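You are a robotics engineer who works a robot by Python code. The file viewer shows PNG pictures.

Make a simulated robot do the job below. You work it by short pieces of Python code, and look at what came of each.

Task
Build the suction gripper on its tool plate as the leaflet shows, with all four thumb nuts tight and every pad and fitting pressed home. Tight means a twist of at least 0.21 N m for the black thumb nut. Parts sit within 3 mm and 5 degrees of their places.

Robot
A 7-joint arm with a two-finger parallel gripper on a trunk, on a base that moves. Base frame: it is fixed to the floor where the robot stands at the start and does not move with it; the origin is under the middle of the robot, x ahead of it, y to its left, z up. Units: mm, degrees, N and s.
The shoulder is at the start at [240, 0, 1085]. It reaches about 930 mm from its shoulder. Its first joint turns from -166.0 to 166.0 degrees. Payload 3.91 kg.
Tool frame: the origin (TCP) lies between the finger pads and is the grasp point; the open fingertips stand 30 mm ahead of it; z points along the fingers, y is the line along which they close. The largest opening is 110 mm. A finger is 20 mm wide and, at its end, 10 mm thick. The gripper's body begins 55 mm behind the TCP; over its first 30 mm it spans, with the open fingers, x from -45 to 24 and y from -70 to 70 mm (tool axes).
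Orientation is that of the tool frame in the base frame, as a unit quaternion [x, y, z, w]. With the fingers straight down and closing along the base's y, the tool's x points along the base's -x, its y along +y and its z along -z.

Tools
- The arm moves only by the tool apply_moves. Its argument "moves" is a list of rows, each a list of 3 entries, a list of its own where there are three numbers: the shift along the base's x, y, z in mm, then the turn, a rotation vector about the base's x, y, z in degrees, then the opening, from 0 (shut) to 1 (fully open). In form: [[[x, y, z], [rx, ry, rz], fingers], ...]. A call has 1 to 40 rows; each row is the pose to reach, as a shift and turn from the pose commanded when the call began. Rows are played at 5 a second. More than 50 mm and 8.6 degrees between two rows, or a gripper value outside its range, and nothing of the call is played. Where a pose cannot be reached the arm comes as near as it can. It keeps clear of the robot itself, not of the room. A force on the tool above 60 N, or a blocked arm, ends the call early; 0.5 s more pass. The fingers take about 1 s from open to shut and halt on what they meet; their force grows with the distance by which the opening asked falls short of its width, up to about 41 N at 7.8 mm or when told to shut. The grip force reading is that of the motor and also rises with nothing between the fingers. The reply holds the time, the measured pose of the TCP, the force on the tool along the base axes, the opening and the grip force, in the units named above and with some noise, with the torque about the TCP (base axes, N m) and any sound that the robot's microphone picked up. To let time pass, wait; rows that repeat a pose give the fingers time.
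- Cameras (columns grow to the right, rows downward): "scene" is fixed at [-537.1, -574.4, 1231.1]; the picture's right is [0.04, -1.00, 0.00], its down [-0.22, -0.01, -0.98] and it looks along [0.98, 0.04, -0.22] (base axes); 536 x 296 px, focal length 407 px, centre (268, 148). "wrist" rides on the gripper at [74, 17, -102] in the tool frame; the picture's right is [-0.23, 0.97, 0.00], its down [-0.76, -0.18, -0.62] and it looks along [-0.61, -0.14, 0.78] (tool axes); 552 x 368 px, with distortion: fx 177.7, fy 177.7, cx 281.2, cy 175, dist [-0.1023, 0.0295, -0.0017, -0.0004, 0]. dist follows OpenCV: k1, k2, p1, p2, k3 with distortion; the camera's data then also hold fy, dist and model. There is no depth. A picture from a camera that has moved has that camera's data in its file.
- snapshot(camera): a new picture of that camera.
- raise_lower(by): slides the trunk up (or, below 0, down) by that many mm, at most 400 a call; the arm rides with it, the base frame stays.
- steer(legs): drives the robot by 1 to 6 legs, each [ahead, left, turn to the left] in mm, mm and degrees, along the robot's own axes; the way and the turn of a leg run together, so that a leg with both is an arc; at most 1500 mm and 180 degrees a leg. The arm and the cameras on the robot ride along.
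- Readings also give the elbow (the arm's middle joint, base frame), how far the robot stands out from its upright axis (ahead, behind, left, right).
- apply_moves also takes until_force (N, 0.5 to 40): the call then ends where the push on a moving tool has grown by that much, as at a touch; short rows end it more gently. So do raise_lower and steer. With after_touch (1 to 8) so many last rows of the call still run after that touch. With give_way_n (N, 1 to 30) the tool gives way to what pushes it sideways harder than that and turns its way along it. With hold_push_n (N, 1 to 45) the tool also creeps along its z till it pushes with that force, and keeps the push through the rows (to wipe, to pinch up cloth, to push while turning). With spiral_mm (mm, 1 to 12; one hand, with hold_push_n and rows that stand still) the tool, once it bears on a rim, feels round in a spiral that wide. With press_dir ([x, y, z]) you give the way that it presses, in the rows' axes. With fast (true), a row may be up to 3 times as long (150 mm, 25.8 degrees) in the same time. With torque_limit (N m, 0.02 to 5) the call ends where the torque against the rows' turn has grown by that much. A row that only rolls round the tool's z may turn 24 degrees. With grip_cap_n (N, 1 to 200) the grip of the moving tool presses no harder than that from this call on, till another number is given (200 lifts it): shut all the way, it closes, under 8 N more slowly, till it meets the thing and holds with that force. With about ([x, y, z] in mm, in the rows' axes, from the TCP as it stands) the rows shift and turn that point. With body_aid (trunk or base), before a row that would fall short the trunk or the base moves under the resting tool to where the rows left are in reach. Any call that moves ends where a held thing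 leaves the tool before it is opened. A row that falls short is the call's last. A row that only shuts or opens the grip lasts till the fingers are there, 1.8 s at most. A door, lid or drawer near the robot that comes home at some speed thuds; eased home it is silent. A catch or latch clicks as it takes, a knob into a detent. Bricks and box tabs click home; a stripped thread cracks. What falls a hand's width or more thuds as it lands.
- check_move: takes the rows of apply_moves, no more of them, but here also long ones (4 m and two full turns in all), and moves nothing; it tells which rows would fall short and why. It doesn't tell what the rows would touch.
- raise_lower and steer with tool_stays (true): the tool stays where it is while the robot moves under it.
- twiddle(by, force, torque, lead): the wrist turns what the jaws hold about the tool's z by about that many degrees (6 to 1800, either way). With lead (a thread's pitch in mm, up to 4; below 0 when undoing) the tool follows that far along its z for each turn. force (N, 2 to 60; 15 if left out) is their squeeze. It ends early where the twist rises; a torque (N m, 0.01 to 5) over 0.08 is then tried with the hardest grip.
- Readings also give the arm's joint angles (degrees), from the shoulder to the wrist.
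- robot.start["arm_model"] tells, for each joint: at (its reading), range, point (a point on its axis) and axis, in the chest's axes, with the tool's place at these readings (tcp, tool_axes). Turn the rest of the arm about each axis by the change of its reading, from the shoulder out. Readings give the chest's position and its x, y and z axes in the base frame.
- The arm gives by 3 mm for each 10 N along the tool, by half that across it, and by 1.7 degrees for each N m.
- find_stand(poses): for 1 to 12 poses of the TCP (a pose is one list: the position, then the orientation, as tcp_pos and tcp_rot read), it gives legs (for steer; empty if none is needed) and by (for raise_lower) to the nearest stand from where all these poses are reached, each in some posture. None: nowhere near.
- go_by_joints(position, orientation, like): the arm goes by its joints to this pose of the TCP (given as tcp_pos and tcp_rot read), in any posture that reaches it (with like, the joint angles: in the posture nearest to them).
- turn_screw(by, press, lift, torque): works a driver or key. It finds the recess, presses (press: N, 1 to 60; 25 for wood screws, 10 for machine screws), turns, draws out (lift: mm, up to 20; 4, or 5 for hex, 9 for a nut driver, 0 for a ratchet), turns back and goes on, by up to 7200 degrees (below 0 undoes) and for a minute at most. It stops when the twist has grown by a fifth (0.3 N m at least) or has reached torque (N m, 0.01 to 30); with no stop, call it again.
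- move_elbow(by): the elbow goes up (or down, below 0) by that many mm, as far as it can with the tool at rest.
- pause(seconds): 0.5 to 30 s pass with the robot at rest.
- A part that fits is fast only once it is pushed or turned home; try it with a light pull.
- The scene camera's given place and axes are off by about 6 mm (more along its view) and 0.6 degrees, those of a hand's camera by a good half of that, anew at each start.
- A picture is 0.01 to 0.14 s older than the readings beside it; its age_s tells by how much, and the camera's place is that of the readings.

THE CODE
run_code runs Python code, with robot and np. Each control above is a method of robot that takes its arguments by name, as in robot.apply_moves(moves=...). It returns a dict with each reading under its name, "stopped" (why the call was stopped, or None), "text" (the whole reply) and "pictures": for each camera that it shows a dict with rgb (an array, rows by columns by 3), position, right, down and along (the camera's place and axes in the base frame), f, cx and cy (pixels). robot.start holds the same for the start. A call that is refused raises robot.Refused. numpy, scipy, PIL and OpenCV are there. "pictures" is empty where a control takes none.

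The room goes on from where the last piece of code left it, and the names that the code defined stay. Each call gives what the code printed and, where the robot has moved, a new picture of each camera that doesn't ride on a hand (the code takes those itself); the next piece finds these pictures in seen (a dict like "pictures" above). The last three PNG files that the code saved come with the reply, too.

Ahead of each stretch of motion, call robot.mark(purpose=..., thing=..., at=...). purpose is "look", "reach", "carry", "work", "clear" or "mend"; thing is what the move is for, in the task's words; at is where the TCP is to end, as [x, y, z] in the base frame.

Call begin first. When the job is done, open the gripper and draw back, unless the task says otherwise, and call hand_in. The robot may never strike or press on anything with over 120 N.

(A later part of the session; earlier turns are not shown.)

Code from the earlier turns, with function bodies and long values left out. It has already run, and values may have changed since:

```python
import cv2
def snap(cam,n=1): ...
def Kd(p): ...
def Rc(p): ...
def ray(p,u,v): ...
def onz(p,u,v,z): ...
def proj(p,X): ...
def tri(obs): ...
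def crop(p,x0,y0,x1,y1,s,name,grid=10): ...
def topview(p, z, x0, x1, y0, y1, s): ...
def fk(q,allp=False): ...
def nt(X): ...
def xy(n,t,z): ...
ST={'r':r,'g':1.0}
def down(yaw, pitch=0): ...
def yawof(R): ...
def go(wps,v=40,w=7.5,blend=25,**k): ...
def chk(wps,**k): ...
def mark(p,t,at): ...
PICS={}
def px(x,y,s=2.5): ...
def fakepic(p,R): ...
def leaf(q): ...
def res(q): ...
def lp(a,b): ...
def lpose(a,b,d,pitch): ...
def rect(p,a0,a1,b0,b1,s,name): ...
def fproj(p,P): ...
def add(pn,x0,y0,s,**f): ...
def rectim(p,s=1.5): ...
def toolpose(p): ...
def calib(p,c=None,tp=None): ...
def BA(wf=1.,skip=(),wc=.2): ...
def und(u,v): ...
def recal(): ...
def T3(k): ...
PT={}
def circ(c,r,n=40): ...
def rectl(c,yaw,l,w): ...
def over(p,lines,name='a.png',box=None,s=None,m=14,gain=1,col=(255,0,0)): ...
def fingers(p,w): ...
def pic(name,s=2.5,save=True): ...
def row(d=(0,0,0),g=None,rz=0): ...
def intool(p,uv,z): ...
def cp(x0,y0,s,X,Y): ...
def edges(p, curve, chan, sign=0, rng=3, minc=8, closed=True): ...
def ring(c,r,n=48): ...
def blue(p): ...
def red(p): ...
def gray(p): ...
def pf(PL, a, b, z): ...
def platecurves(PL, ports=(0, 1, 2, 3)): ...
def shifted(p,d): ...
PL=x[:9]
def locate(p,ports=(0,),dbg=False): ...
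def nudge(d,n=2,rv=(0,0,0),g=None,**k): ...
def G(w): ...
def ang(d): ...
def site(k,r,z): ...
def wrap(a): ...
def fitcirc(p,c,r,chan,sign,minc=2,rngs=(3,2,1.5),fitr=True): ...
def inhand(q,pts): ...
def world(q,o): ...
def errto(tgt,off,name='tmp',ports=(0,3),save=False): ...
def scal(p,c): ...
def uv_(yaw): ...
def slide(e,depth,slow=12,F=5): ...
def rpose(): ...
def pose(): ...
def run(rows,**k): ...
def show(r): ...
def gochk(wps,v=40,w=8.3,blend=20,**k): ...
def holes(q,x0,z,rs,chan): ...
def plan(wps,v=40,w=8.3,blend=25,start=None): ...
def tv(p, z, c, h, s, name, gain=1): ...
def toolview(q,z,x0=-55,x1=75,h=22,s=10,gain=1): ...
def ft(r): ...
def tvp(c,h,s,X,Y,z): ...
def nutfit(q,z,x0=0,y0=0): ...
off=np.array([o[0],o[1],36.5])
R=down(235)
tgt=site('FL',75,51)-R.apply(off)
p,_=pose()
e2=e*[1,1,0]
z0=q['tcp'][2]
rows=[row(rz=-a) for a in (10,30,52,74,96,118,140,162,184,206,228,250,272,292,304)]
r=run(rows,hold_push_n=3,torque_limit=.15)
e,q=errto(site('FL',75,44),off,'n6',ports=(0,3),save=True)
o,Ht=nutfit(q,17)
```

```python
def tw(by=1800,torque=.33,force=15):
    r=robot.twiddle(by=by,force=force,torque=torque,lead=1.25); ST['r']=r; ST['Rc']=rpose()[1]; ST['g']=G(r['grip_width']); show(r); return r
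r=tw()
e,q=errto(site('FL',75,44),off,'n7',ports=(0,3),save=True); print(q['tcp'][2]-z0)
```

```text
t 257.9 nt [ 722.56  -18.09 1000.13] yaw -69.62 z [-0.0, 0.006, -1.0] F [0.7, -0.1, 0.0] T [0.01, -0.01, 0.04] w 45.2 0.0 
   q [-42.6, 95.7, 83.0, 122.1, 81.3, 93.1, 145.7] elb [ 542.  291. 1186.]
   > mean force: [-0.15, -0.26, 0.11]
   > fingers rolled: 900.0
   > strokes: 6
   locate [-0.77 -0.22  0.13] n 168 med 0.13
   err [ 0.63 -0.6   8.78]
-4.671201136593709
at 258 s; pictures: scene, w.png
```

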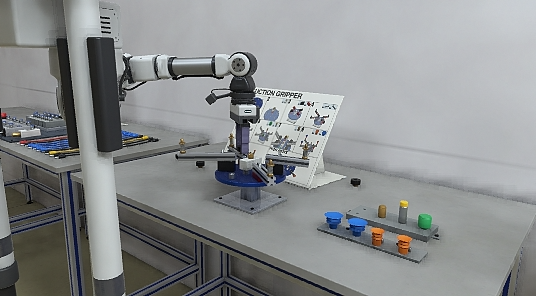

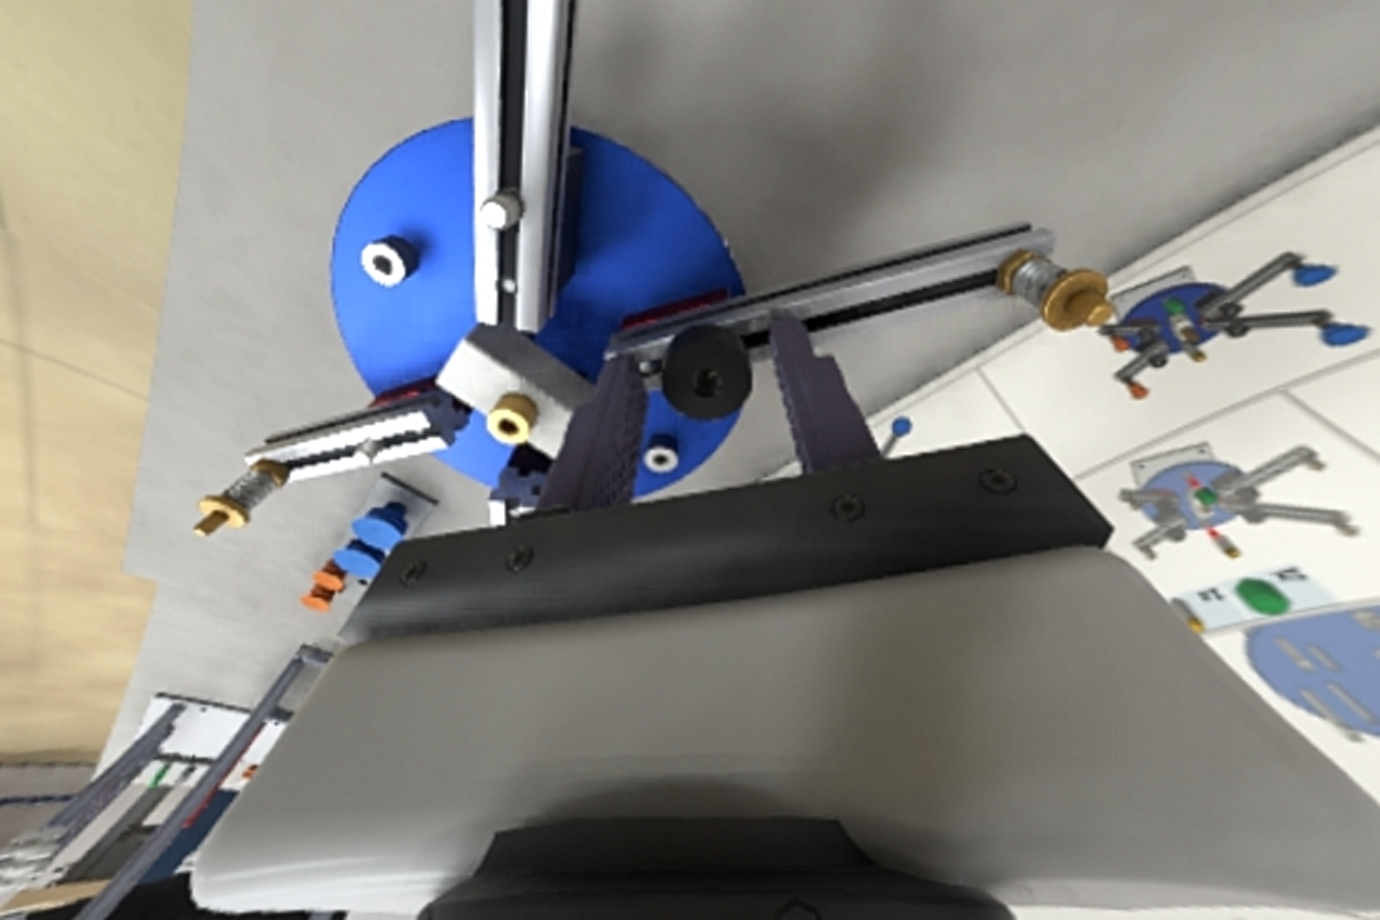

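```python
r=tw()
e,q=errto(site('FL',75,44),off,'n8',ports=(0,3),save=True); print(q['tcp'][2]-z0)
```

```text
t 304.0 nt [722.95 -18.12 999.63] yaw 10.22 z [-0.005, 0.002, -1.0] F [0.1, -0.9, 0.5] T [0.01, 0.0, -0.02] w 45.1 0.1 
   q [-43.3, 102.0, 86.6, 122.0, 77.7, 86.5, 67.2] elb [ 534.  289. 1218.]
   > mean force: [0.08, 0.25, -0.17]
   > fingers rolled: 261.0
   > strokes: 5
   > stopped: the twist at the wrist rose to the torque asked for
   locate [-0.91 -0.93 -0.25] n 103 med 0.08
   err [0.2  0.16 9.66]
-5.548937297489147
at 304 s; pictures: scene, w.png
```

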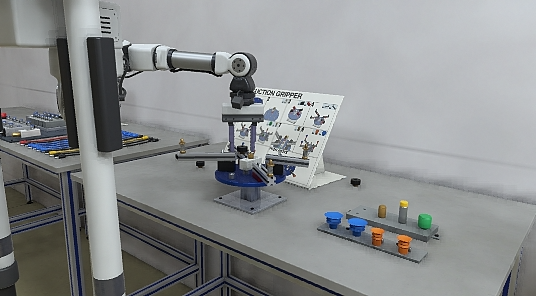

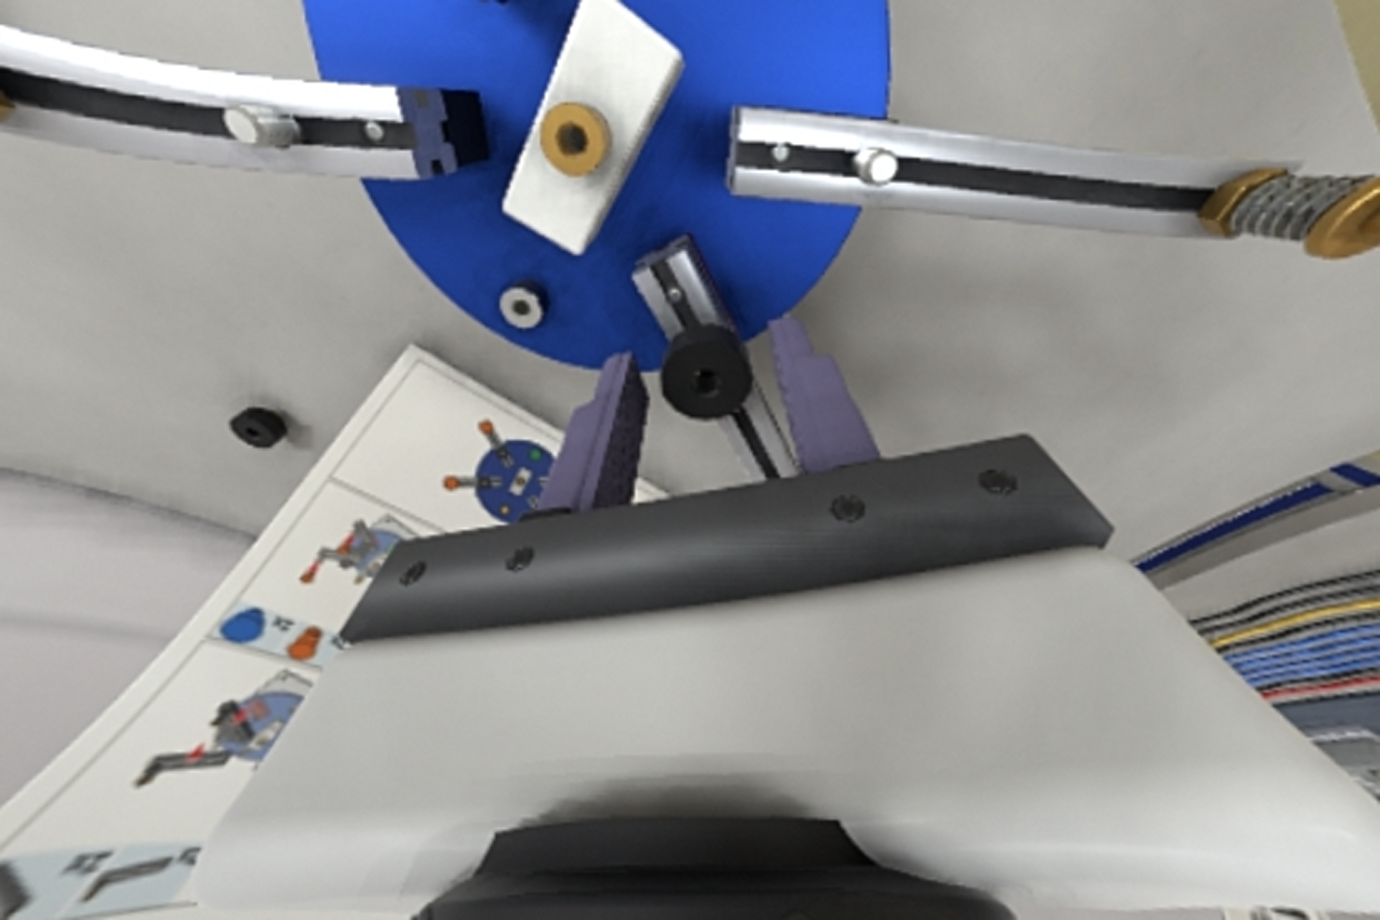

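```python
run([row(g=0)]); y0=yawof(rpose()[1])
for i in range(4):
    r=run([row(rz=-.5),row(rz=-1),row(rz=-1)]); print('   dyaw %.2f'%(yawof(rpose()[1])-y0),r['torque'])
    if r['torque'][2]>.25: break
```

```text
t 305.2 nt [722.96 -18.13 999.63] yaw 10.20 z [-0.005, 0.002, -1.0] F [-0.4, -0.7, 0.3] T [0.0, 0.02, 0.0] w 27.0 41.1 
   q [-43.3, 102.0, 86.6, 122.0, 77.7, 86.5, 67.2] elb [ 534.  289. 1218.]
   > mean force: [0.11, 0.3, -0.04]
t 306.0 nt [723.19 -18.01 998.46] yaw 9.89 z [-0.006, -0.0, -1.0] F [1.1, 0.2, 0.2] T [0.03, -0.03, 0.2] w 27.0 41.3 
   q [-43.3, 102.0, 86.6, 122.0, 77.7, 86.5, 67.5] elb [ 534.  289. 1218.]
   dyaw -0.31 [0.03, -0.03, 0.2]
t 306.7 nt [723.58 -18.47 998.84] yaw 9.01 z [-0.006, 0.001, -1.0] F [0.3, 0.3, 0.1] T [-0.03, 0.01, 0.24] w 27.0 41.6 
   q [-43.3, 101.9, 86.5, 122.0, 77.8, 86.6, 68.4] elb [ 534.  289. 1218.]
   dyaw -1.20 [-0.03, 0.01, 0.24]
t 307.4 nt [722.97 -19.01 998.92] yaw 8.06 z [-0.006, 0.001, -1.0] F [-0.3, 0.4, -1.0] T [-0.01, 0.02, 0.26] w 27.0 40.8 
   q [-43.3, 101.8, 86.5, 122.0, 77.8, 86.7, 69.3] elb [ 534.  288. 1220.]
   dyaw -2.14 [-0.01, 0.02, 0.26]
at 307 s; pictures: scene
```

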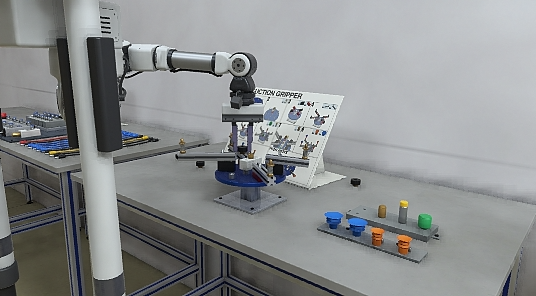

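```python
for i in range(5):
    r=run([row(rz=-1),row(rz=-2),row(rz=-2),row(rz=-2)]); print('   dyaw %.2f'%(yawof(rpose()[1])-y0),r['torque'])
    if r['torque'][2]>.32: break
```

```text
t 308.3 nt [723.39 -18.21 999.55] yaw 5.82 z [-0.006, 0.002, -1.0] F [-1.0, 0.2, 0.3] T [0.05, 0.04, 0.23] w 27.0 40.8 
   q [-43.3, 101.6, 86.4, 122.0, 77.9, 86.9, 71.4] elb [ 535.  291. 1218.]
   > mean force: [-0.53, 0.54, -0.69]
   dyaw -4.38 [0.05, 0.04, 0.23]
t 309.2 nt [723.56 -18.78 998.5 ] yaw 3.90 z [-0.005, 0.0, -1.0] F [0.1, -0.8, 0.1] T [-0.04, 0.05, 0.21] w 27.0 40.6 
   q [-43.3, 101.5, 86.3, 122.0, 78.0, 87.0, 73.3] elb [ 536.  293. 1216.]
   > mean force: [-0.49, -0.3, -0.15]
   dyaw -6.30 [-0.04, 0.05, 0.21]
t 310.1 nt [ 722.19  -18.94 1000.15] yaw 1.91 z [-0.007, 0.001, -1.0] F [-0.5, -0.2, -0.1] T [0.07, -0.04, 0.2] w 27.0 40.9 
   q [-43.3, 101.3, 86.2, 122.0, 78.1, 87.2, 75.3] elb [ 534.  291. 1214.]
   > mean force: [-0.09, 0.27, 0.06]
   dyaw -8.29 [0.07, -0.04, 0.2]
t 311.0 nt [722.2  -18.53 997.82] yaw 0.00 z [-0.007, 0.002, -1.0] F [-0.5, 0.2, -0.5] T [-0.01, 0.02, 0.3] w 27.0 40.9 
   q [-43.2, 101.2, 86.1, 122.0, 78.2, 87.3, 77.3] elb [ 534.  291. 1214.]
   > mean force: [-0.21, 0.02, -0.21]
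   dyaw -10.20 [-0.01, 0.02, 0.3]
t 311.9 nt [722.32 -18.01 998.5 ] yaw -1.97 z [-0.007, 0.0, -1.0] F [-0.4, 0.1, -0.5] T [-0.02, 0.07, 0.33] w 27.0 41.1 
   q [-43.3, 101.0, 86.1, 122.0, 78.3, 87.5, 79.2] elb [ 536.  290. 1216.]
   > mean force: [-0.44, -0.02, 0.29]
   dyaw -12.17 [-0.02, 0.07, 0.33]
at 312 s; pictures: scene
```

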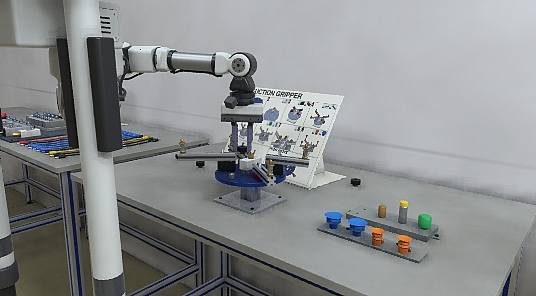

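```python
for i in range(4):
    r=run([row(rz=-2),row(rz=-4),row(rz=-5),row(rz=-5)]); print('   dyaw %.2f'%(yawof(rpose()[1])-y0),r['torque'])
    if r['torque'][2]>.37: break
```

```text
t 312.8 nt [722.3  -18.23 998.85] yaw -6.81 z [-0.007, 0.002, -1.0] F [-0.6, 3.7, 0.5] T [-0.03, 0.01, 0.32] w 27.0 40.6 
   q [-43.2, 100.7, 85.9, 122.0, 78.5, 87.8, 83.9] elb [ 537.  296. 1211.]
   dyaw -17.01 [-0.03, 0.01, 0.32]
t 313.7 nt [722.19 -18.67 998.59] yaw -11.90 z [-0.006, 0.003, -1.0] F [1.2, 0.3, 0.0] T [0.05, -0.03, 0.34] w 26.9 41.2 
   q [-43.2, 100.3, 85.7, 122.0, 78.7, 88.2, 88.9] elb [ 537.  289. 1209.]
   dyaw -22.10 [0.05, -0.03, 0.34]
t 314.6 nt [722.66 -18.47 998.74] yaw -16.88 z [-0.005, 0.002, -1.0] F [0.8, 0.2, 0.4] T [0.11, -0.04, 0.31] w 26.9 41.1 
   q [-43.1, 99.9, 85.5, 122.0, 78.9, 88.6, 93.9] elb [ 537.  292. 1207.]
   dyaw -27.09 [0.11, -0.04, 0.31]
t 315.5 nt [721.99 -18.94 999.75] yaw -21.69 z [-0.005, 0.004, -1.0] F [1.2, -0.8, -0.5] T [-0.01, 0.0, 0.37] w 26.9 41.1 
   q [-43.1, 99.6, 85.3, 122.0, 79.1, 89.0, 98.5] elb [ 538.  292. 1207.]
   dyaw -31.89 [-0.01, 0.0, 0.37]
at 316 s; pictures: scene
```

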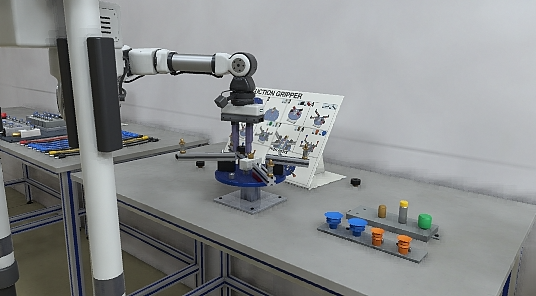

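```python
def reach_nut(key,via,yaw=235):
    p,R=pose(); X=PT[key]; y=yawof(R); y=y if y>-120 else y+360
    mark('clear','thumb nut',p+[0,0,75])
    run([row(g=G(44))])
    g=np.array([X[0],X[1],886.]); mark('reach','thumb nut',g)
    gochk([(np.array([p[0],p[1],1078]),down(y+12)),(via,down(y+(yaw-y)*.55)),(g+[0,0,110],down(yaw-12)),(g+[0,0,42],down(yaw))])
    q=pic(key+'h')
    Ht=fitcirc(q,np.array([X[0],X[1],869]),4.6,gray(q),-1,rngs=(5,4,3,2)); print(nt(Ht[0]),Ht[1:])
    X=Ht[0]; over(q,[circ(X,14.5),circ(X,Ht[1]),circ(X-[0,0,12],14.5)],'a.png',gain=2,s=8,m=25)
    return X
X=reach_nut('n2',xy(770,200,1070))
```

```text
t 316.3 nt [722.93 -19.34 999.26] yaw -22.67 z [-0.006, 0.004, -1.0] F [0.6, 0.4, 0.8] T [-0.01, 0.01, 0.01] w 43.8 0.1 
   q [-43.0, 99.6, 85.3, 122.0, 79.1, 89.0, 99.4] elb [ 538.  292. 1207.]
   > mean force: [1.01, -0.37, 0.06]
t 323.6 nt [806.36 268.19 925.96] yaw -125.40 z [0.001, -0.0, -1.0] F [0.2, -0.3, -0.4] T [-0.02, 0.02, 0.0] w 43.8 0.1 
   q [-56.4, 106.6, 108.1, 92.2, 73.2, 72.0, -109.0] elb [ 460.  329. 1233.]
[811.3 270.3 869. ] (np.float64(15.014091737385948), 24, 0.11)
a.png origin 245 84 scale 8
at 324 s; pictures: scene, w.png, a.png
```

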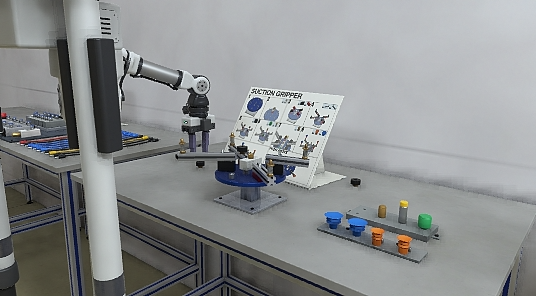

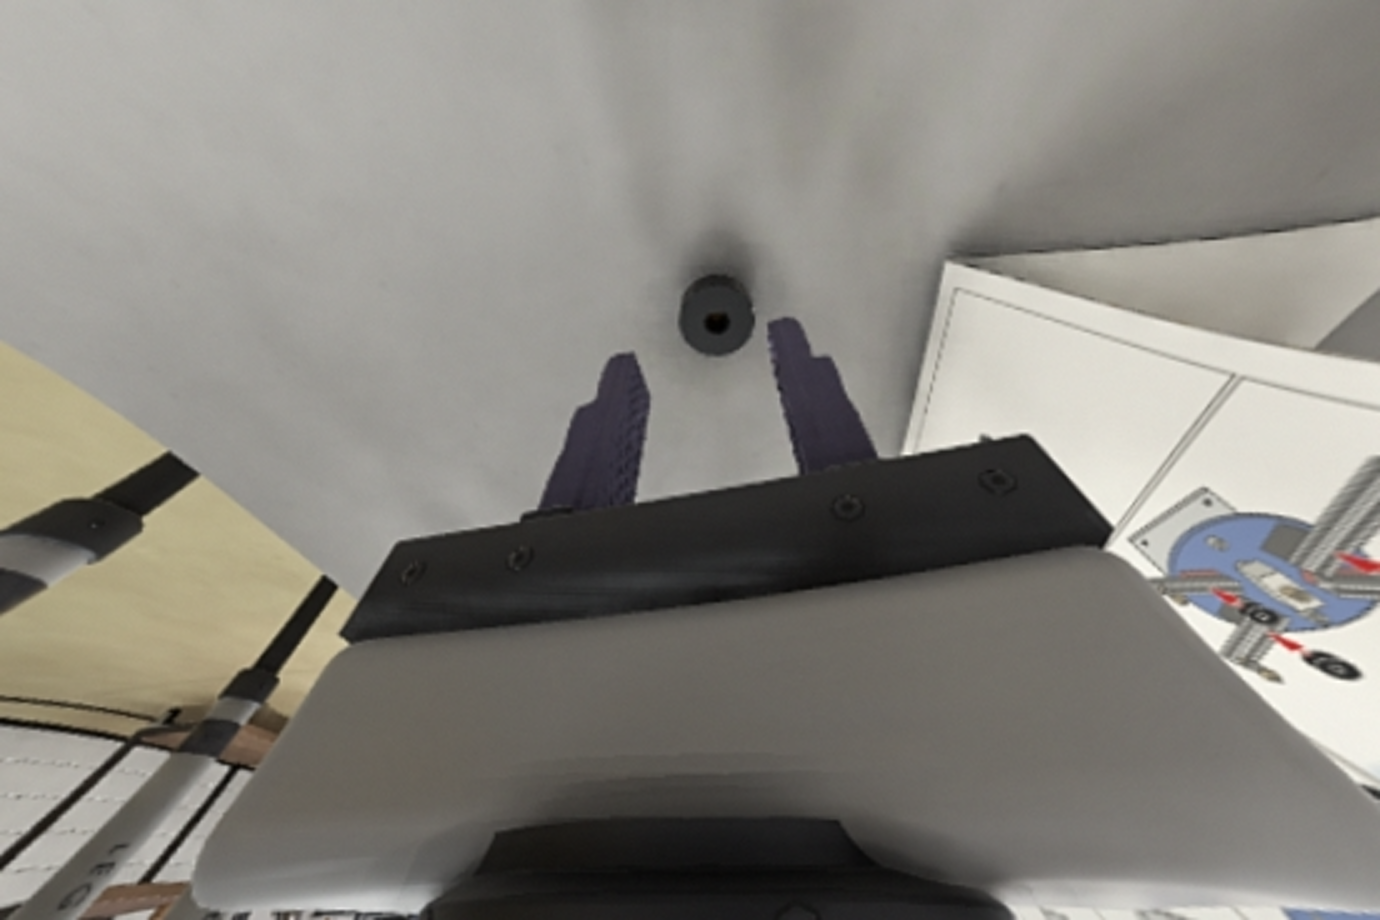

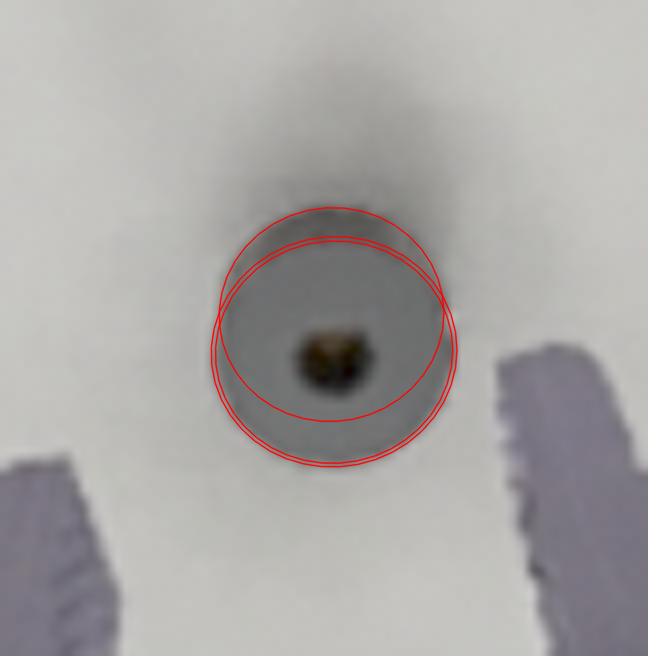

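```python
def grab_nut(X,q,yaw=235):
    Ht=fitcirc(q,X,4.6,gray(q),-1,rngs=(2.5,2,1.5),fitr=False); X=Ht[0]
    g=np.array([X[0],X[1],886.])
    gochk([(g+[0,0,22],down(yaw)),(g,)],v=20,blend=10)
    q=pic('tmp',save=False); o,Ht=nutfit(q,17)
    assert np.hypot(*o[:2])<3 and Ht[1]<6
    d=q['R'].apply([o[0]+.15,o[1]+.2,0])*[1,1,0]
    run(([row(d)] if abs(o[0]+.15)>.5 else [])+[row(d if abs(o[0]+.15)>.5 else (0,0,0),g=0)])
    assert 25<ST['r']['grip_width']<31
    o,Ht=nutfit(pic('tmp',save=False),17); return np.array([o[0],o[1],36.5])
TOP={'FL':44,'NR':44,'NL':57.5,'FR':57.5}
def carry_nut(k,off,yaw,via=None):
    R=down(yaw); tgt=site(k,75,TOP[k]+7)-R.apply(off); p,_=pose()
    mark('carry','thumb nut',site(k,75,TOP[k]+33))
    gochk([(np.array([p[0],p[1],1075]),)]+([(via,)] if via is not None else [])+[(np.array([tgt[0],tgt[1],1075]),R),(tgt,)],v=38,blend=22)
    q=locate(pic('nut'+k),(0,3)); o,Ht=nutfit(q,17)
    over(q,[c[0] for c in platecurves(PL,(0,3))]+[circ(site(j,75,z),3.5) for j,z in TOP.items()]+[circ(*Ht[:2])],box=(120,0,440,230))
    e=site(k,75,TOP[k])-world(q,off); print(nt(e)); return e,q
off=grab_nut(X,PICS['n2h'])
e,q=carry_nut('NL',off,228)
```

```text
t 325.0 nt [809.92 269.16 886.66] yaw -125.56 z [0.001, 0.002, -1.0] F [-0.5, -0.5, 0.0] T [0.0, -0.03, 0.03] w 43.8 0.0 
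   q [-54.7, 103.3, 111.2, 90.3, 75.9, 69.4, -109.0] elb [ 473.  332. 1212.]
   nut in hand [ 0.09 -0.2  17.  ] [ 4.86 32.    0.13]
t 325.9 nt [811.02 269.47 888.55] yaw -125.52 z [0.0, 0.001, -1.0] F [0.4, -0.1, -0.6] T [-0.01, 0.01, -0.02] w 26.8 41.3 
   q [-54.7, 103.3, 111.1, 90.3, 75.8, 69.4, -109.0] elb [ 473.  332. 1212.]
   > mean force: [-0.09, -0.03, 0.13]
   nut in hand [-0.01 -0.12 17.  ] [ 4.82 32.    0.1 ]
t 329.7 nt [ 648.41  -20.58 1027.19] yaw -131.93 z [0.0, -0.0, -1.0] F [-0.3, 0.9, 0.2] T [-0.01, -0.03, -0.01] w 26.8 40.6 
   q [-50.8, 108.3, 80.0, 134.6, 70.1, 84.0, -156.4] elb [ 490.  305. 1260.]
   locate [-1.5  -0.57  0.67] n 153 med 0.09
   nut in hand [-0.18 -0.17 17.  ] [ 4.81 32.    0.19]
a.png origin 120 0 scale 4
[ 0.51  0.16 -5.32]
at 330 s; pictures: scene, w.png, a.png
```

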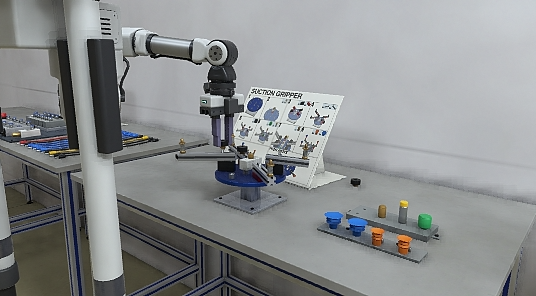

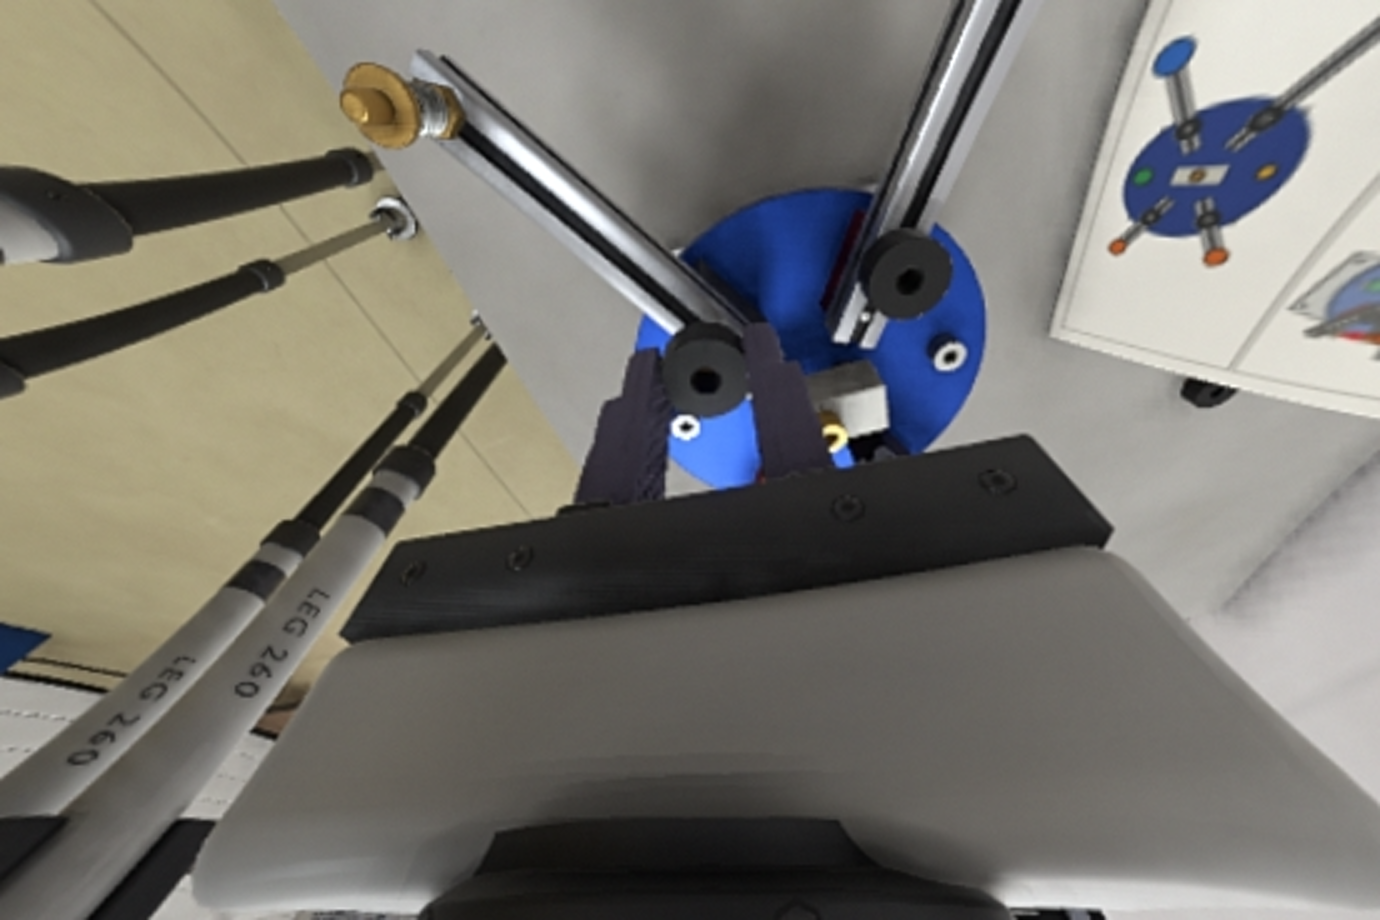

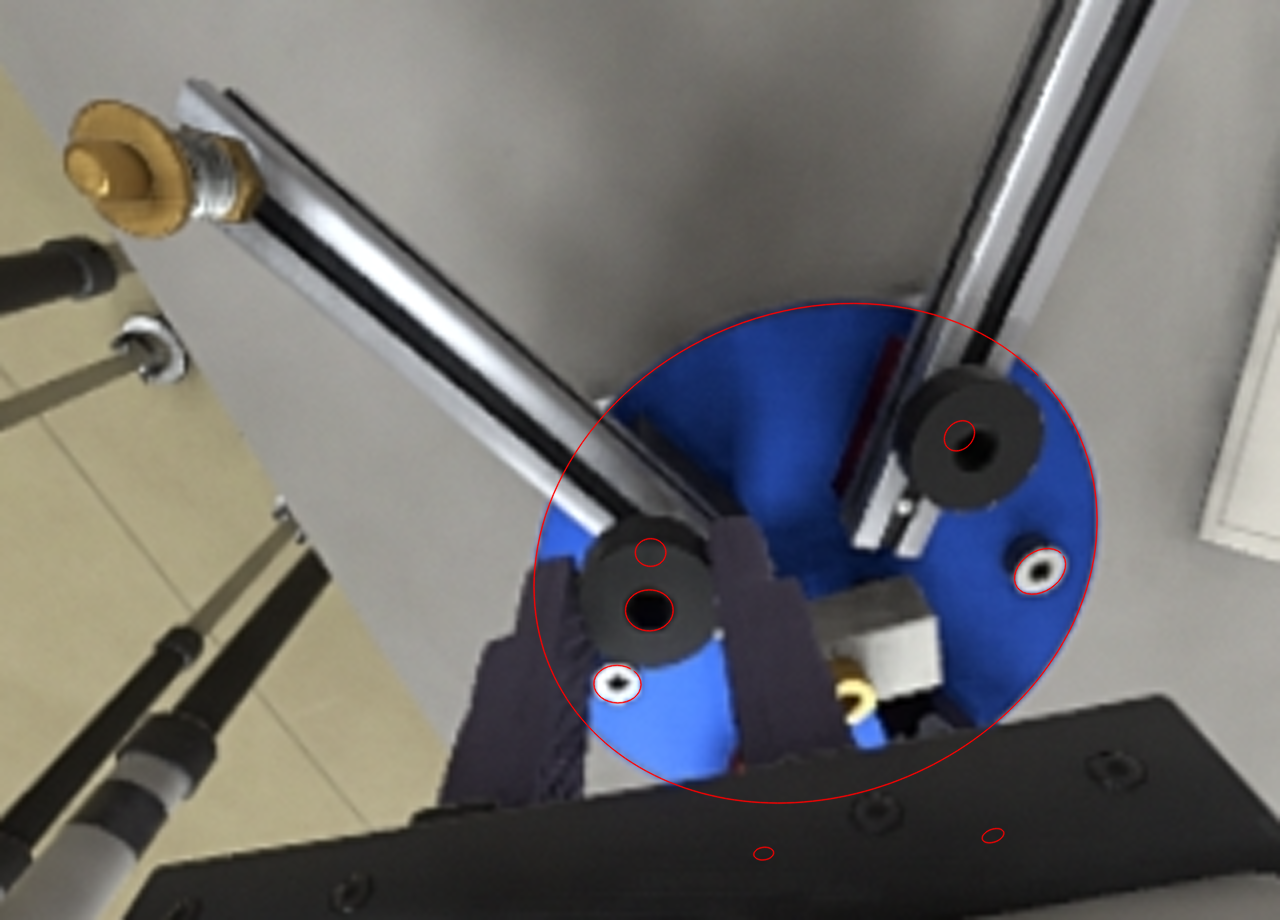

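```python
def seat_nut(k,e,off):
    mark('work','thumb nut',site(k,75,TOP[k]+27))
    e2=e*[1,1,0]; d=-e[2]
    r=run([row(e2+[0,0,-z]) for z in [max(1,d-4),d-2]+list(np.arange(d-.3,d+8,1.5))],until_force=3)
    e,q=errto(site(k,75,TOP[k]),off); return e
ANG=(10,30,52,74,96,118,140,162,184,206,228,250,272,292,304)
def stroke(k,off,lim=.2):
    y0=ST['r']['joint angles'][6]
    r=run([row(rz=-a) for a in ANG],hold_push_n=2.5,torque_limit=lim)
    e,q=errto(site(k,75,TOP[k]),off); print('   turned',r['joint angles'][6]-y0)
    return r,e
def regrip(k,off,back=304):
    a=[x*back/304 for x in ANG]
    run([row(g=G(40))]+[row(rz=x,g=G(40)) for x in a])
    e,q=errto(site(k,75,TOP[k]),np.array([-.1,-.15,36.5])); e=e*[1,1,0]
    if np.linalg.norm(e)<.5 or np.linalg.norm(e)>2.5: run([row(g=0)])
    else: run([row(e),row(e,g=0)])
e=seat_nut('NL',e,off)
if e[2]>2: r,e=stroke('NL',off)
```

```text
t 331.4 nt [ 647.21  -21.01 1023.09] yaw -132.00 z [0.001, -0.001, -1.0] F [-0.3, 1.6, 1.5] T [-0.01, -0.01, 0.03] w 26.8 41.1 
   q [-50.5, 108.1, 80.9, 134.7, 70.8, 83.5, -156.6] elb [ 496.  303. 1257.]
   > stopped in row 6: the force on the tool changed by as much as was asked; the commanded pose now lies on the row's line, as far along as the tool got
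   locate [ 0.54 -0.31 -0.41] n 149 med 0.14
   err [-0.37  0.34 -0.14]
at 331 s; pictures: scene
```

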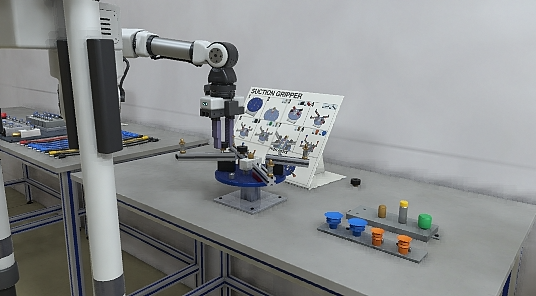

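```python
d=e*[1.3,1.3,0]
r=run([row(d+[0,0,-z]) for z in (0,1.2,2.4,3.6,4.8,6,7.2)],until_force=4)
e,q=errto(site('NL',75,TOP['NL']),off)
if e[2]>2: r,e=stroke('NL',off)
```

```text
t 333.0 nt [ 649.11  -20.59 1019.57] yaw -131.91 z [0.003, -0.001, -1.0] F [0.7, 0.8, 0.9] T [0.04, -0.05, 0.03] w 26.8 40.5 
   q [-50.5, 108.0, 81.5, 134.9, 71.4, 83.2, -156.7] elb [ 493.  303. 1256.]
   > stopped in row 5: the force on the tool changed by as much as was asked; the commanded pose now lies on the row's line, as far along as the tool got
   locate [-1.86 -0.17 -0.69] n 143 med 0.12
   err [ 0.09 -0.27  3.66]
t 336.7 nt [ 648.58  -21.12 1017.02] yaw -75.89 z [0.003, 0.001, -1.0] F [3.0, 0.8, 2.6] T [0.07, -0.02, 0.02] w 26.8 41.2 
   q [-44.6, 83.4, 71.6, 135.0, 81.7, 107.7, 141.3] elb [ 532.  305. 1110.]
   locate [-1.35  0.57  1.37] n 104 med 0.14
   err [ 0.09 -0.46  4.16]
   turned 298.0
at 337 s; pictures: scene
```

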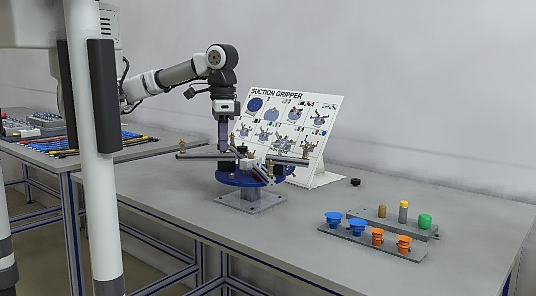

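```python
for i in range(3):
    regrip('NL',off); r,e=stroke('NL',off)
    if r['stopped']: break
q=pic('tmp'); o,Ht=nutfit(q,17)
```

```text
t 341.2 nt [ 647.14  -20.48 1018.61] yaw -131.63 z [-0.0, -0.002, -1.0] F [-0.5, 0.4, -0.6] T [-0.02, 0.02, 0.01] w 39.8 0.0 
   q [-50.7, 109.3, 82.4, 135.1, 71.1, 81.5, -156.7] elb [ 493.  304. 1262.]
   locate [-0.14 -0.56 -1.68] n 147 med 0.13
   err [0.42 0.21 5.6 ]
t 341.9 nt [ 649.35  -20.21 1017.25] yaw -132.04 z [0.002, -0.002, -1.0] F [1.1, -1.5, 1.1] T [-0.02, 0.0, 0.0] w 28.2 41.0 
   q [-50.7, 109.3, 82.4, 135.1, 71.2, 81.5, -156.2] elb [ 493.  304. 1262.]
   > mean force: [0.25, -0.08, -0.02]
t 345.6 nt [ 646.5   -20.24 1016.  ] yaw -76.05 z [0.004, 0.0, -1.0] F [2.6, 0.3, 3.0] T [0.06, 0.07, -0.02] w 28.2 41.0 
   q [-45.1, 84.3, 72.6, 135.2, 81.8, 106.3, 141.7] elb [ 527.  306. 1116.]
   locate [ 1.06 -0.52  0.29] n 104 med 0.14
   err [-0.28 -0.22  6.25]
   turned 297.9
t 349.5 nt [ 648.13  -21.46 1016.37] yaw -131.83 z [-0.002, -0.004, -1.0] F [-0.5, 0.4, 0.0] T [0.03, 0.03, 0.01] w 40.2 0.0 
   q [-50.9, 110.7, 82.9, 135.0, 70.3, 80.2, -155.9] elb [ 488.  302. 1271.]
   locate [-0.89  0.26 -0.33] n 145 med 0.12
   err [0.21 0.44 6.5 ]
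t 350.2 nt [ 648.21  -21.59 1016.29] yaw -131.72 z [-0.002, -0.004, -1.0] F [0.0, 1.0, 0.2] T [0.0, -0.02, 0.01] w 28.6 41.4 
   q [-50.9, 110.7, 82.9, 135.0, 70.3, 80.1, -156.0] elb [ 488.  302. 1271.]
   > mean force: [0.79, -0.38, 0.14]
t 353.9 nt [ 648.82  -22.19 1015.82] yaw -76.03 z [-0.001, -0.002, -1.0] F [2.0, 0.7, 1.5] T [0.02, 0.03, -0.01] w 28.6 41.0 
   q [-45.2, 84.7, 72.7, 135.1, 81.5, 105.8, 141.9] elb [ 528.  306. 1118.]
   locate [-0.88  1.1  -0.67] n 104 med 0.10
   err [-0.57  0.26  7.38]
   turned 297.9
t 358.0 nt [ 648.33  -22.25 1014.79] yaw -131.99 z [0.001, -0.006, -1.0] F [0.4, 0.8, -0.2] T [0.03, 0.01, -0.03] w 39.6 0.1 
   q [-50.4, 108.5, 82.9, 135.3, 72.0, 81.5, -156.6] elb [ 492.  304. 1261.]
   locate [-1.35  0.1  -0.46] n 148 med 0.13
   err [0.34 1.39 8.21]
t 358.9 nt [ 647.58  -21.04 1014.8 ] yaw -132.00 z [-0.002, -0.004, -1.0] F [-2.9, 0.7, 0.2] T [0.1, 0.07, -0.01] w 28.5 41.2 
   q [-50.5, 108.6, 83.0, 135.2, 71.8, 81.5, -156.5] elb [ 492.  304. 1261.]
t 362.6 nt [ 646.43  -20.16 1014.79] yaw -75.98 z [0.001, -0.004, -1.0] F [-3.6, -1.2, 1.7] T [0.01, 0.04, 0.02] w 28.4 41.2 
   q [-45.6, 84.8, 73.6, 135.3, 82.1, 105.0, 142.1] elb [ 522.  306. 1119.]
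   locate [ 1.32 -0.57 -1.2 ] n 104 med 0.16
   err [-0.48 -0.08  8.94]
   turned 298.6
   nut in hand [-1.41 -0.96 17.01] [ 4.08 31.    0.28]
at 363 s; pictures: scene, w.png
```

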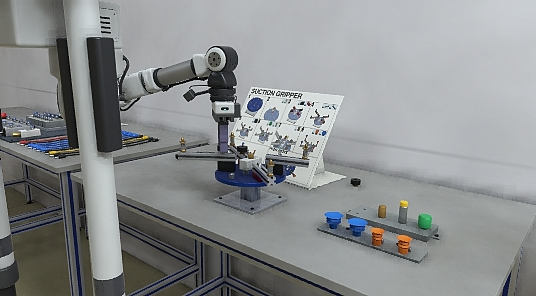

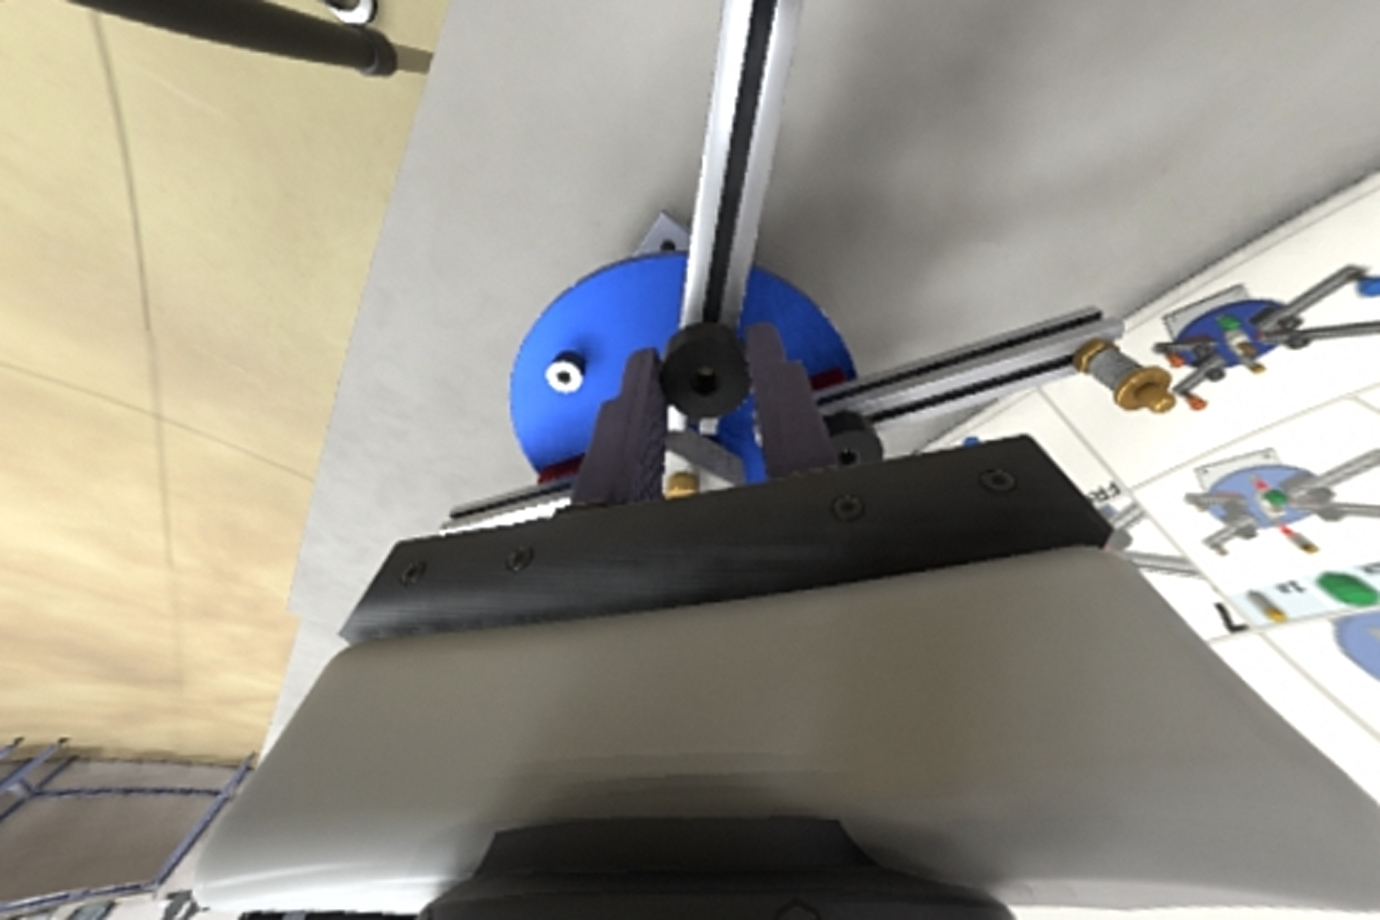

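```python
def tighten(goal=.34):
    for i in range(8):
        t=ST['r']['torque'][2]; 
        if i and t>=goal: return True
        a=float(np.clip((goal+.02-max(t,.2))/.004,6,30))
        if ST['r']['joint angles'][6]+a>168: print('needs regrip'); return False
        n=int(np.ceil(a/6)); run([row(rz=-a*(j+1)/n) for j in range(n)]+[row(rz=-a)])
        if 'crack' in ST['r']['text']: raise RuntimeError('crack')
    return False
regrip('NL',off); r,e=stroke('NL',off,.2)
if r['stopped']: print(tighten())
```

```text
t 366.9 nt [ 649.64  -19.05 1012.98] yaw -131.89 z [0.002, -0.003, -1.0] F [0.1, -0.2, -0.1] T [0.04, 0.02, -0.02] w 40.3 0.0 
   q [-51.0, 112.1, 84.6, 135.3, 70.6, 77.9, -155.4] elb [ 486.  300. 1278.]
   locate [-1.61 -0.88 -0.63] n 138 med 0.09
   err [-0.68 -0.94 10.19]
t 367.7 nt [ 647.69  -20.27 1012.15] yaw -131.93 z [0.002, -0.004, -1.0] F [1.0, -0.8, 0.7] T [-0.06, -0.08, -0.01] w 26.8 41.4 
   q [-51.0, 112.2, 84.6, 135.4, 70.6, 77.8, -155.6] elb [ 487.  300. 1282.]
t 371.4 nt [ 648.54  -20.96 1013.08] yaw -19.84 z [0.002, 0.001, -1.0] F [0.5, 0.7, 0.8] T [0.0, -0.01, -0.17] w 26.8 41.1 
   q [-46.8, 89.7, 76.0, 135.3, 80.3, 100.1, 86.7] elb [ 521.  310. 1148.]
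   > stopped in row 13: the torque grew by the amount asked; the commanded pose is now the measured one
   locate [-1.48  0.24 -1.26] n 136 med 0.11
   err [ 0.19 -0.24 10.72]
   turned 242.3
t 372.8 nt [ 647.62  -20.88 1011.66] yaw -48.91 z [0.0, -0.001, -1.0] F [0.6, 0.8, 0.6] T [0.02, 0.05, 0.26] w 26.8 41.3 
   q [-47.9, 94.3, 77.8, 135.3, 78.3, 95.5, 116.6] elb [ 513.  315. 1175.]
t 374.1 nt [ 647.71  -19.72 1011.3 ] yaw -73.92 z [0.0, -0.001, -1.0] F [0.2, -0.2, -0.3] T [-0.01, 0.02, 0.29] w 26.8 40.9 
   q [-47.5, 92.3, 76.9, 135.3, 79.1, 97.5, 141.2] elb [ 518.  310. 1167.]
t 375.0 nt [ 648.18  -20.02 1011.36] yaw -91.17 z [0.002, 0.0, -1.0] F [0.0, -0.6, 0.5] T [-0.03, -0.01, 0.39] w 26.8 40.6 
   q [-47.2, 91.0, 76.4, 135.3, 79.7, 98.8, 158.2] elb [ 517.  310. 1156.]
True
at 375 s; pictures: scene
```

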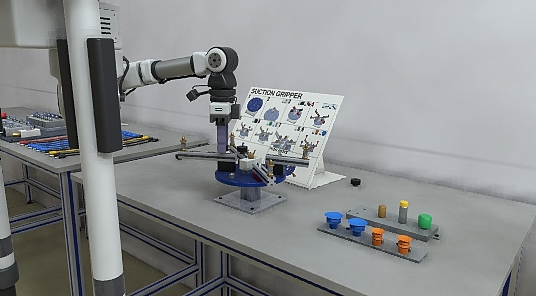

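```python
def gochk(wps,v=40,w=8.3,blend=20,**k):
    rows=plan(wps,v,w,blend)
    c=robot.check_move(moves=rows)
    if 'every row' not in c['text']: raise RuntimeError(c['text'])
    if w>8.5: k['fast']=True
    return run(rows,**k)
def reach_nut(key,vias,yaw,w=11,rel=True,zh=42):
    p,R=pose(); X=PT[key]; y=yawof(R); y=y if y>-125 else y+360
    if rel:
        mark('clear','thumb nut',p+[0,0,75]); run([row(g=G(44))])
    g=np.array([X[0],X[1],886.]); mark('reach','thumb nut',g)
    n=len(vias); first=[(np.array([p[0],p[1],1080]),down(y+15))] if rel else []
    gochk(first+[(v,down(y+(yaw-y)*(i+1)/(n+1))) for i,v in enumerate(vias)]+[(g+[0,0,110],down(yaw-12)),(g+[0,0,zh],down(yaw))],w=w)
    q=pic(key+'h'); g_=gray(q); u=fproj(q,[X[0],X[1],869])[0].round().astype(int)
    sub=cv2.GaussianBlur(g_,(0,0),2)[u[1]-14:u[1]+15,u[0]-14:u[0]+15]; j,i=np.unravel_index(sub.argmin(),sub.shape)
    Ht=fitcirc(q,onz(q,u[0]-14+i,u[1]-14+j,869),4.7,gray(q),-1,rngs=(3,2,1.5),fitr=False); print(nt(Ht[0]),Ht[1:])
    X=Ht[0]; over(q,[circ(X,14.5),circ(X,Ht[1]),circ(X-[0,0,12],14.5)],'a.png',gain=2,s=8,m=25)
    return X
X=reach_nut('n1',[xy(720,130,1080),xy(790,320,1040)],211)
```

```text
t 375.8 nt [ 647.67  -20.92 1011.49] yaw -91.79 z [0.002, -0.002, -1.0] F [-0.4, -0.1, -0.5] T [0.0, -0.02, -0.02] w 43.9 0.1 
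   q [-47.2, 90.9, 76.4, 135.3, 79.7, 98.9, 158.8] elb [ 517.  310. 1156.]
   > mean force: [-0.17, 0.16, -0.29]
t 382.5 nt [826.45 405.34 928.98] yaw -149.16 z [-0.003, -0.003, -1.0] F [0.8, -0.3, 0.4] T [-0.01, 0.0, 0.0] w 43.9 0.0 
   q [-53.9, 101.8, 110.1, 65.9, 70.4, 77.2, -62.3] elb [ 477.  328. 1202.]
[824.85 404.19 869.  ] (np.float64(4.700748473425657), 32, 0.1)
a.png origin 241 87 scale 8
at 382 s; pictures: scene, w.png, a.png
```

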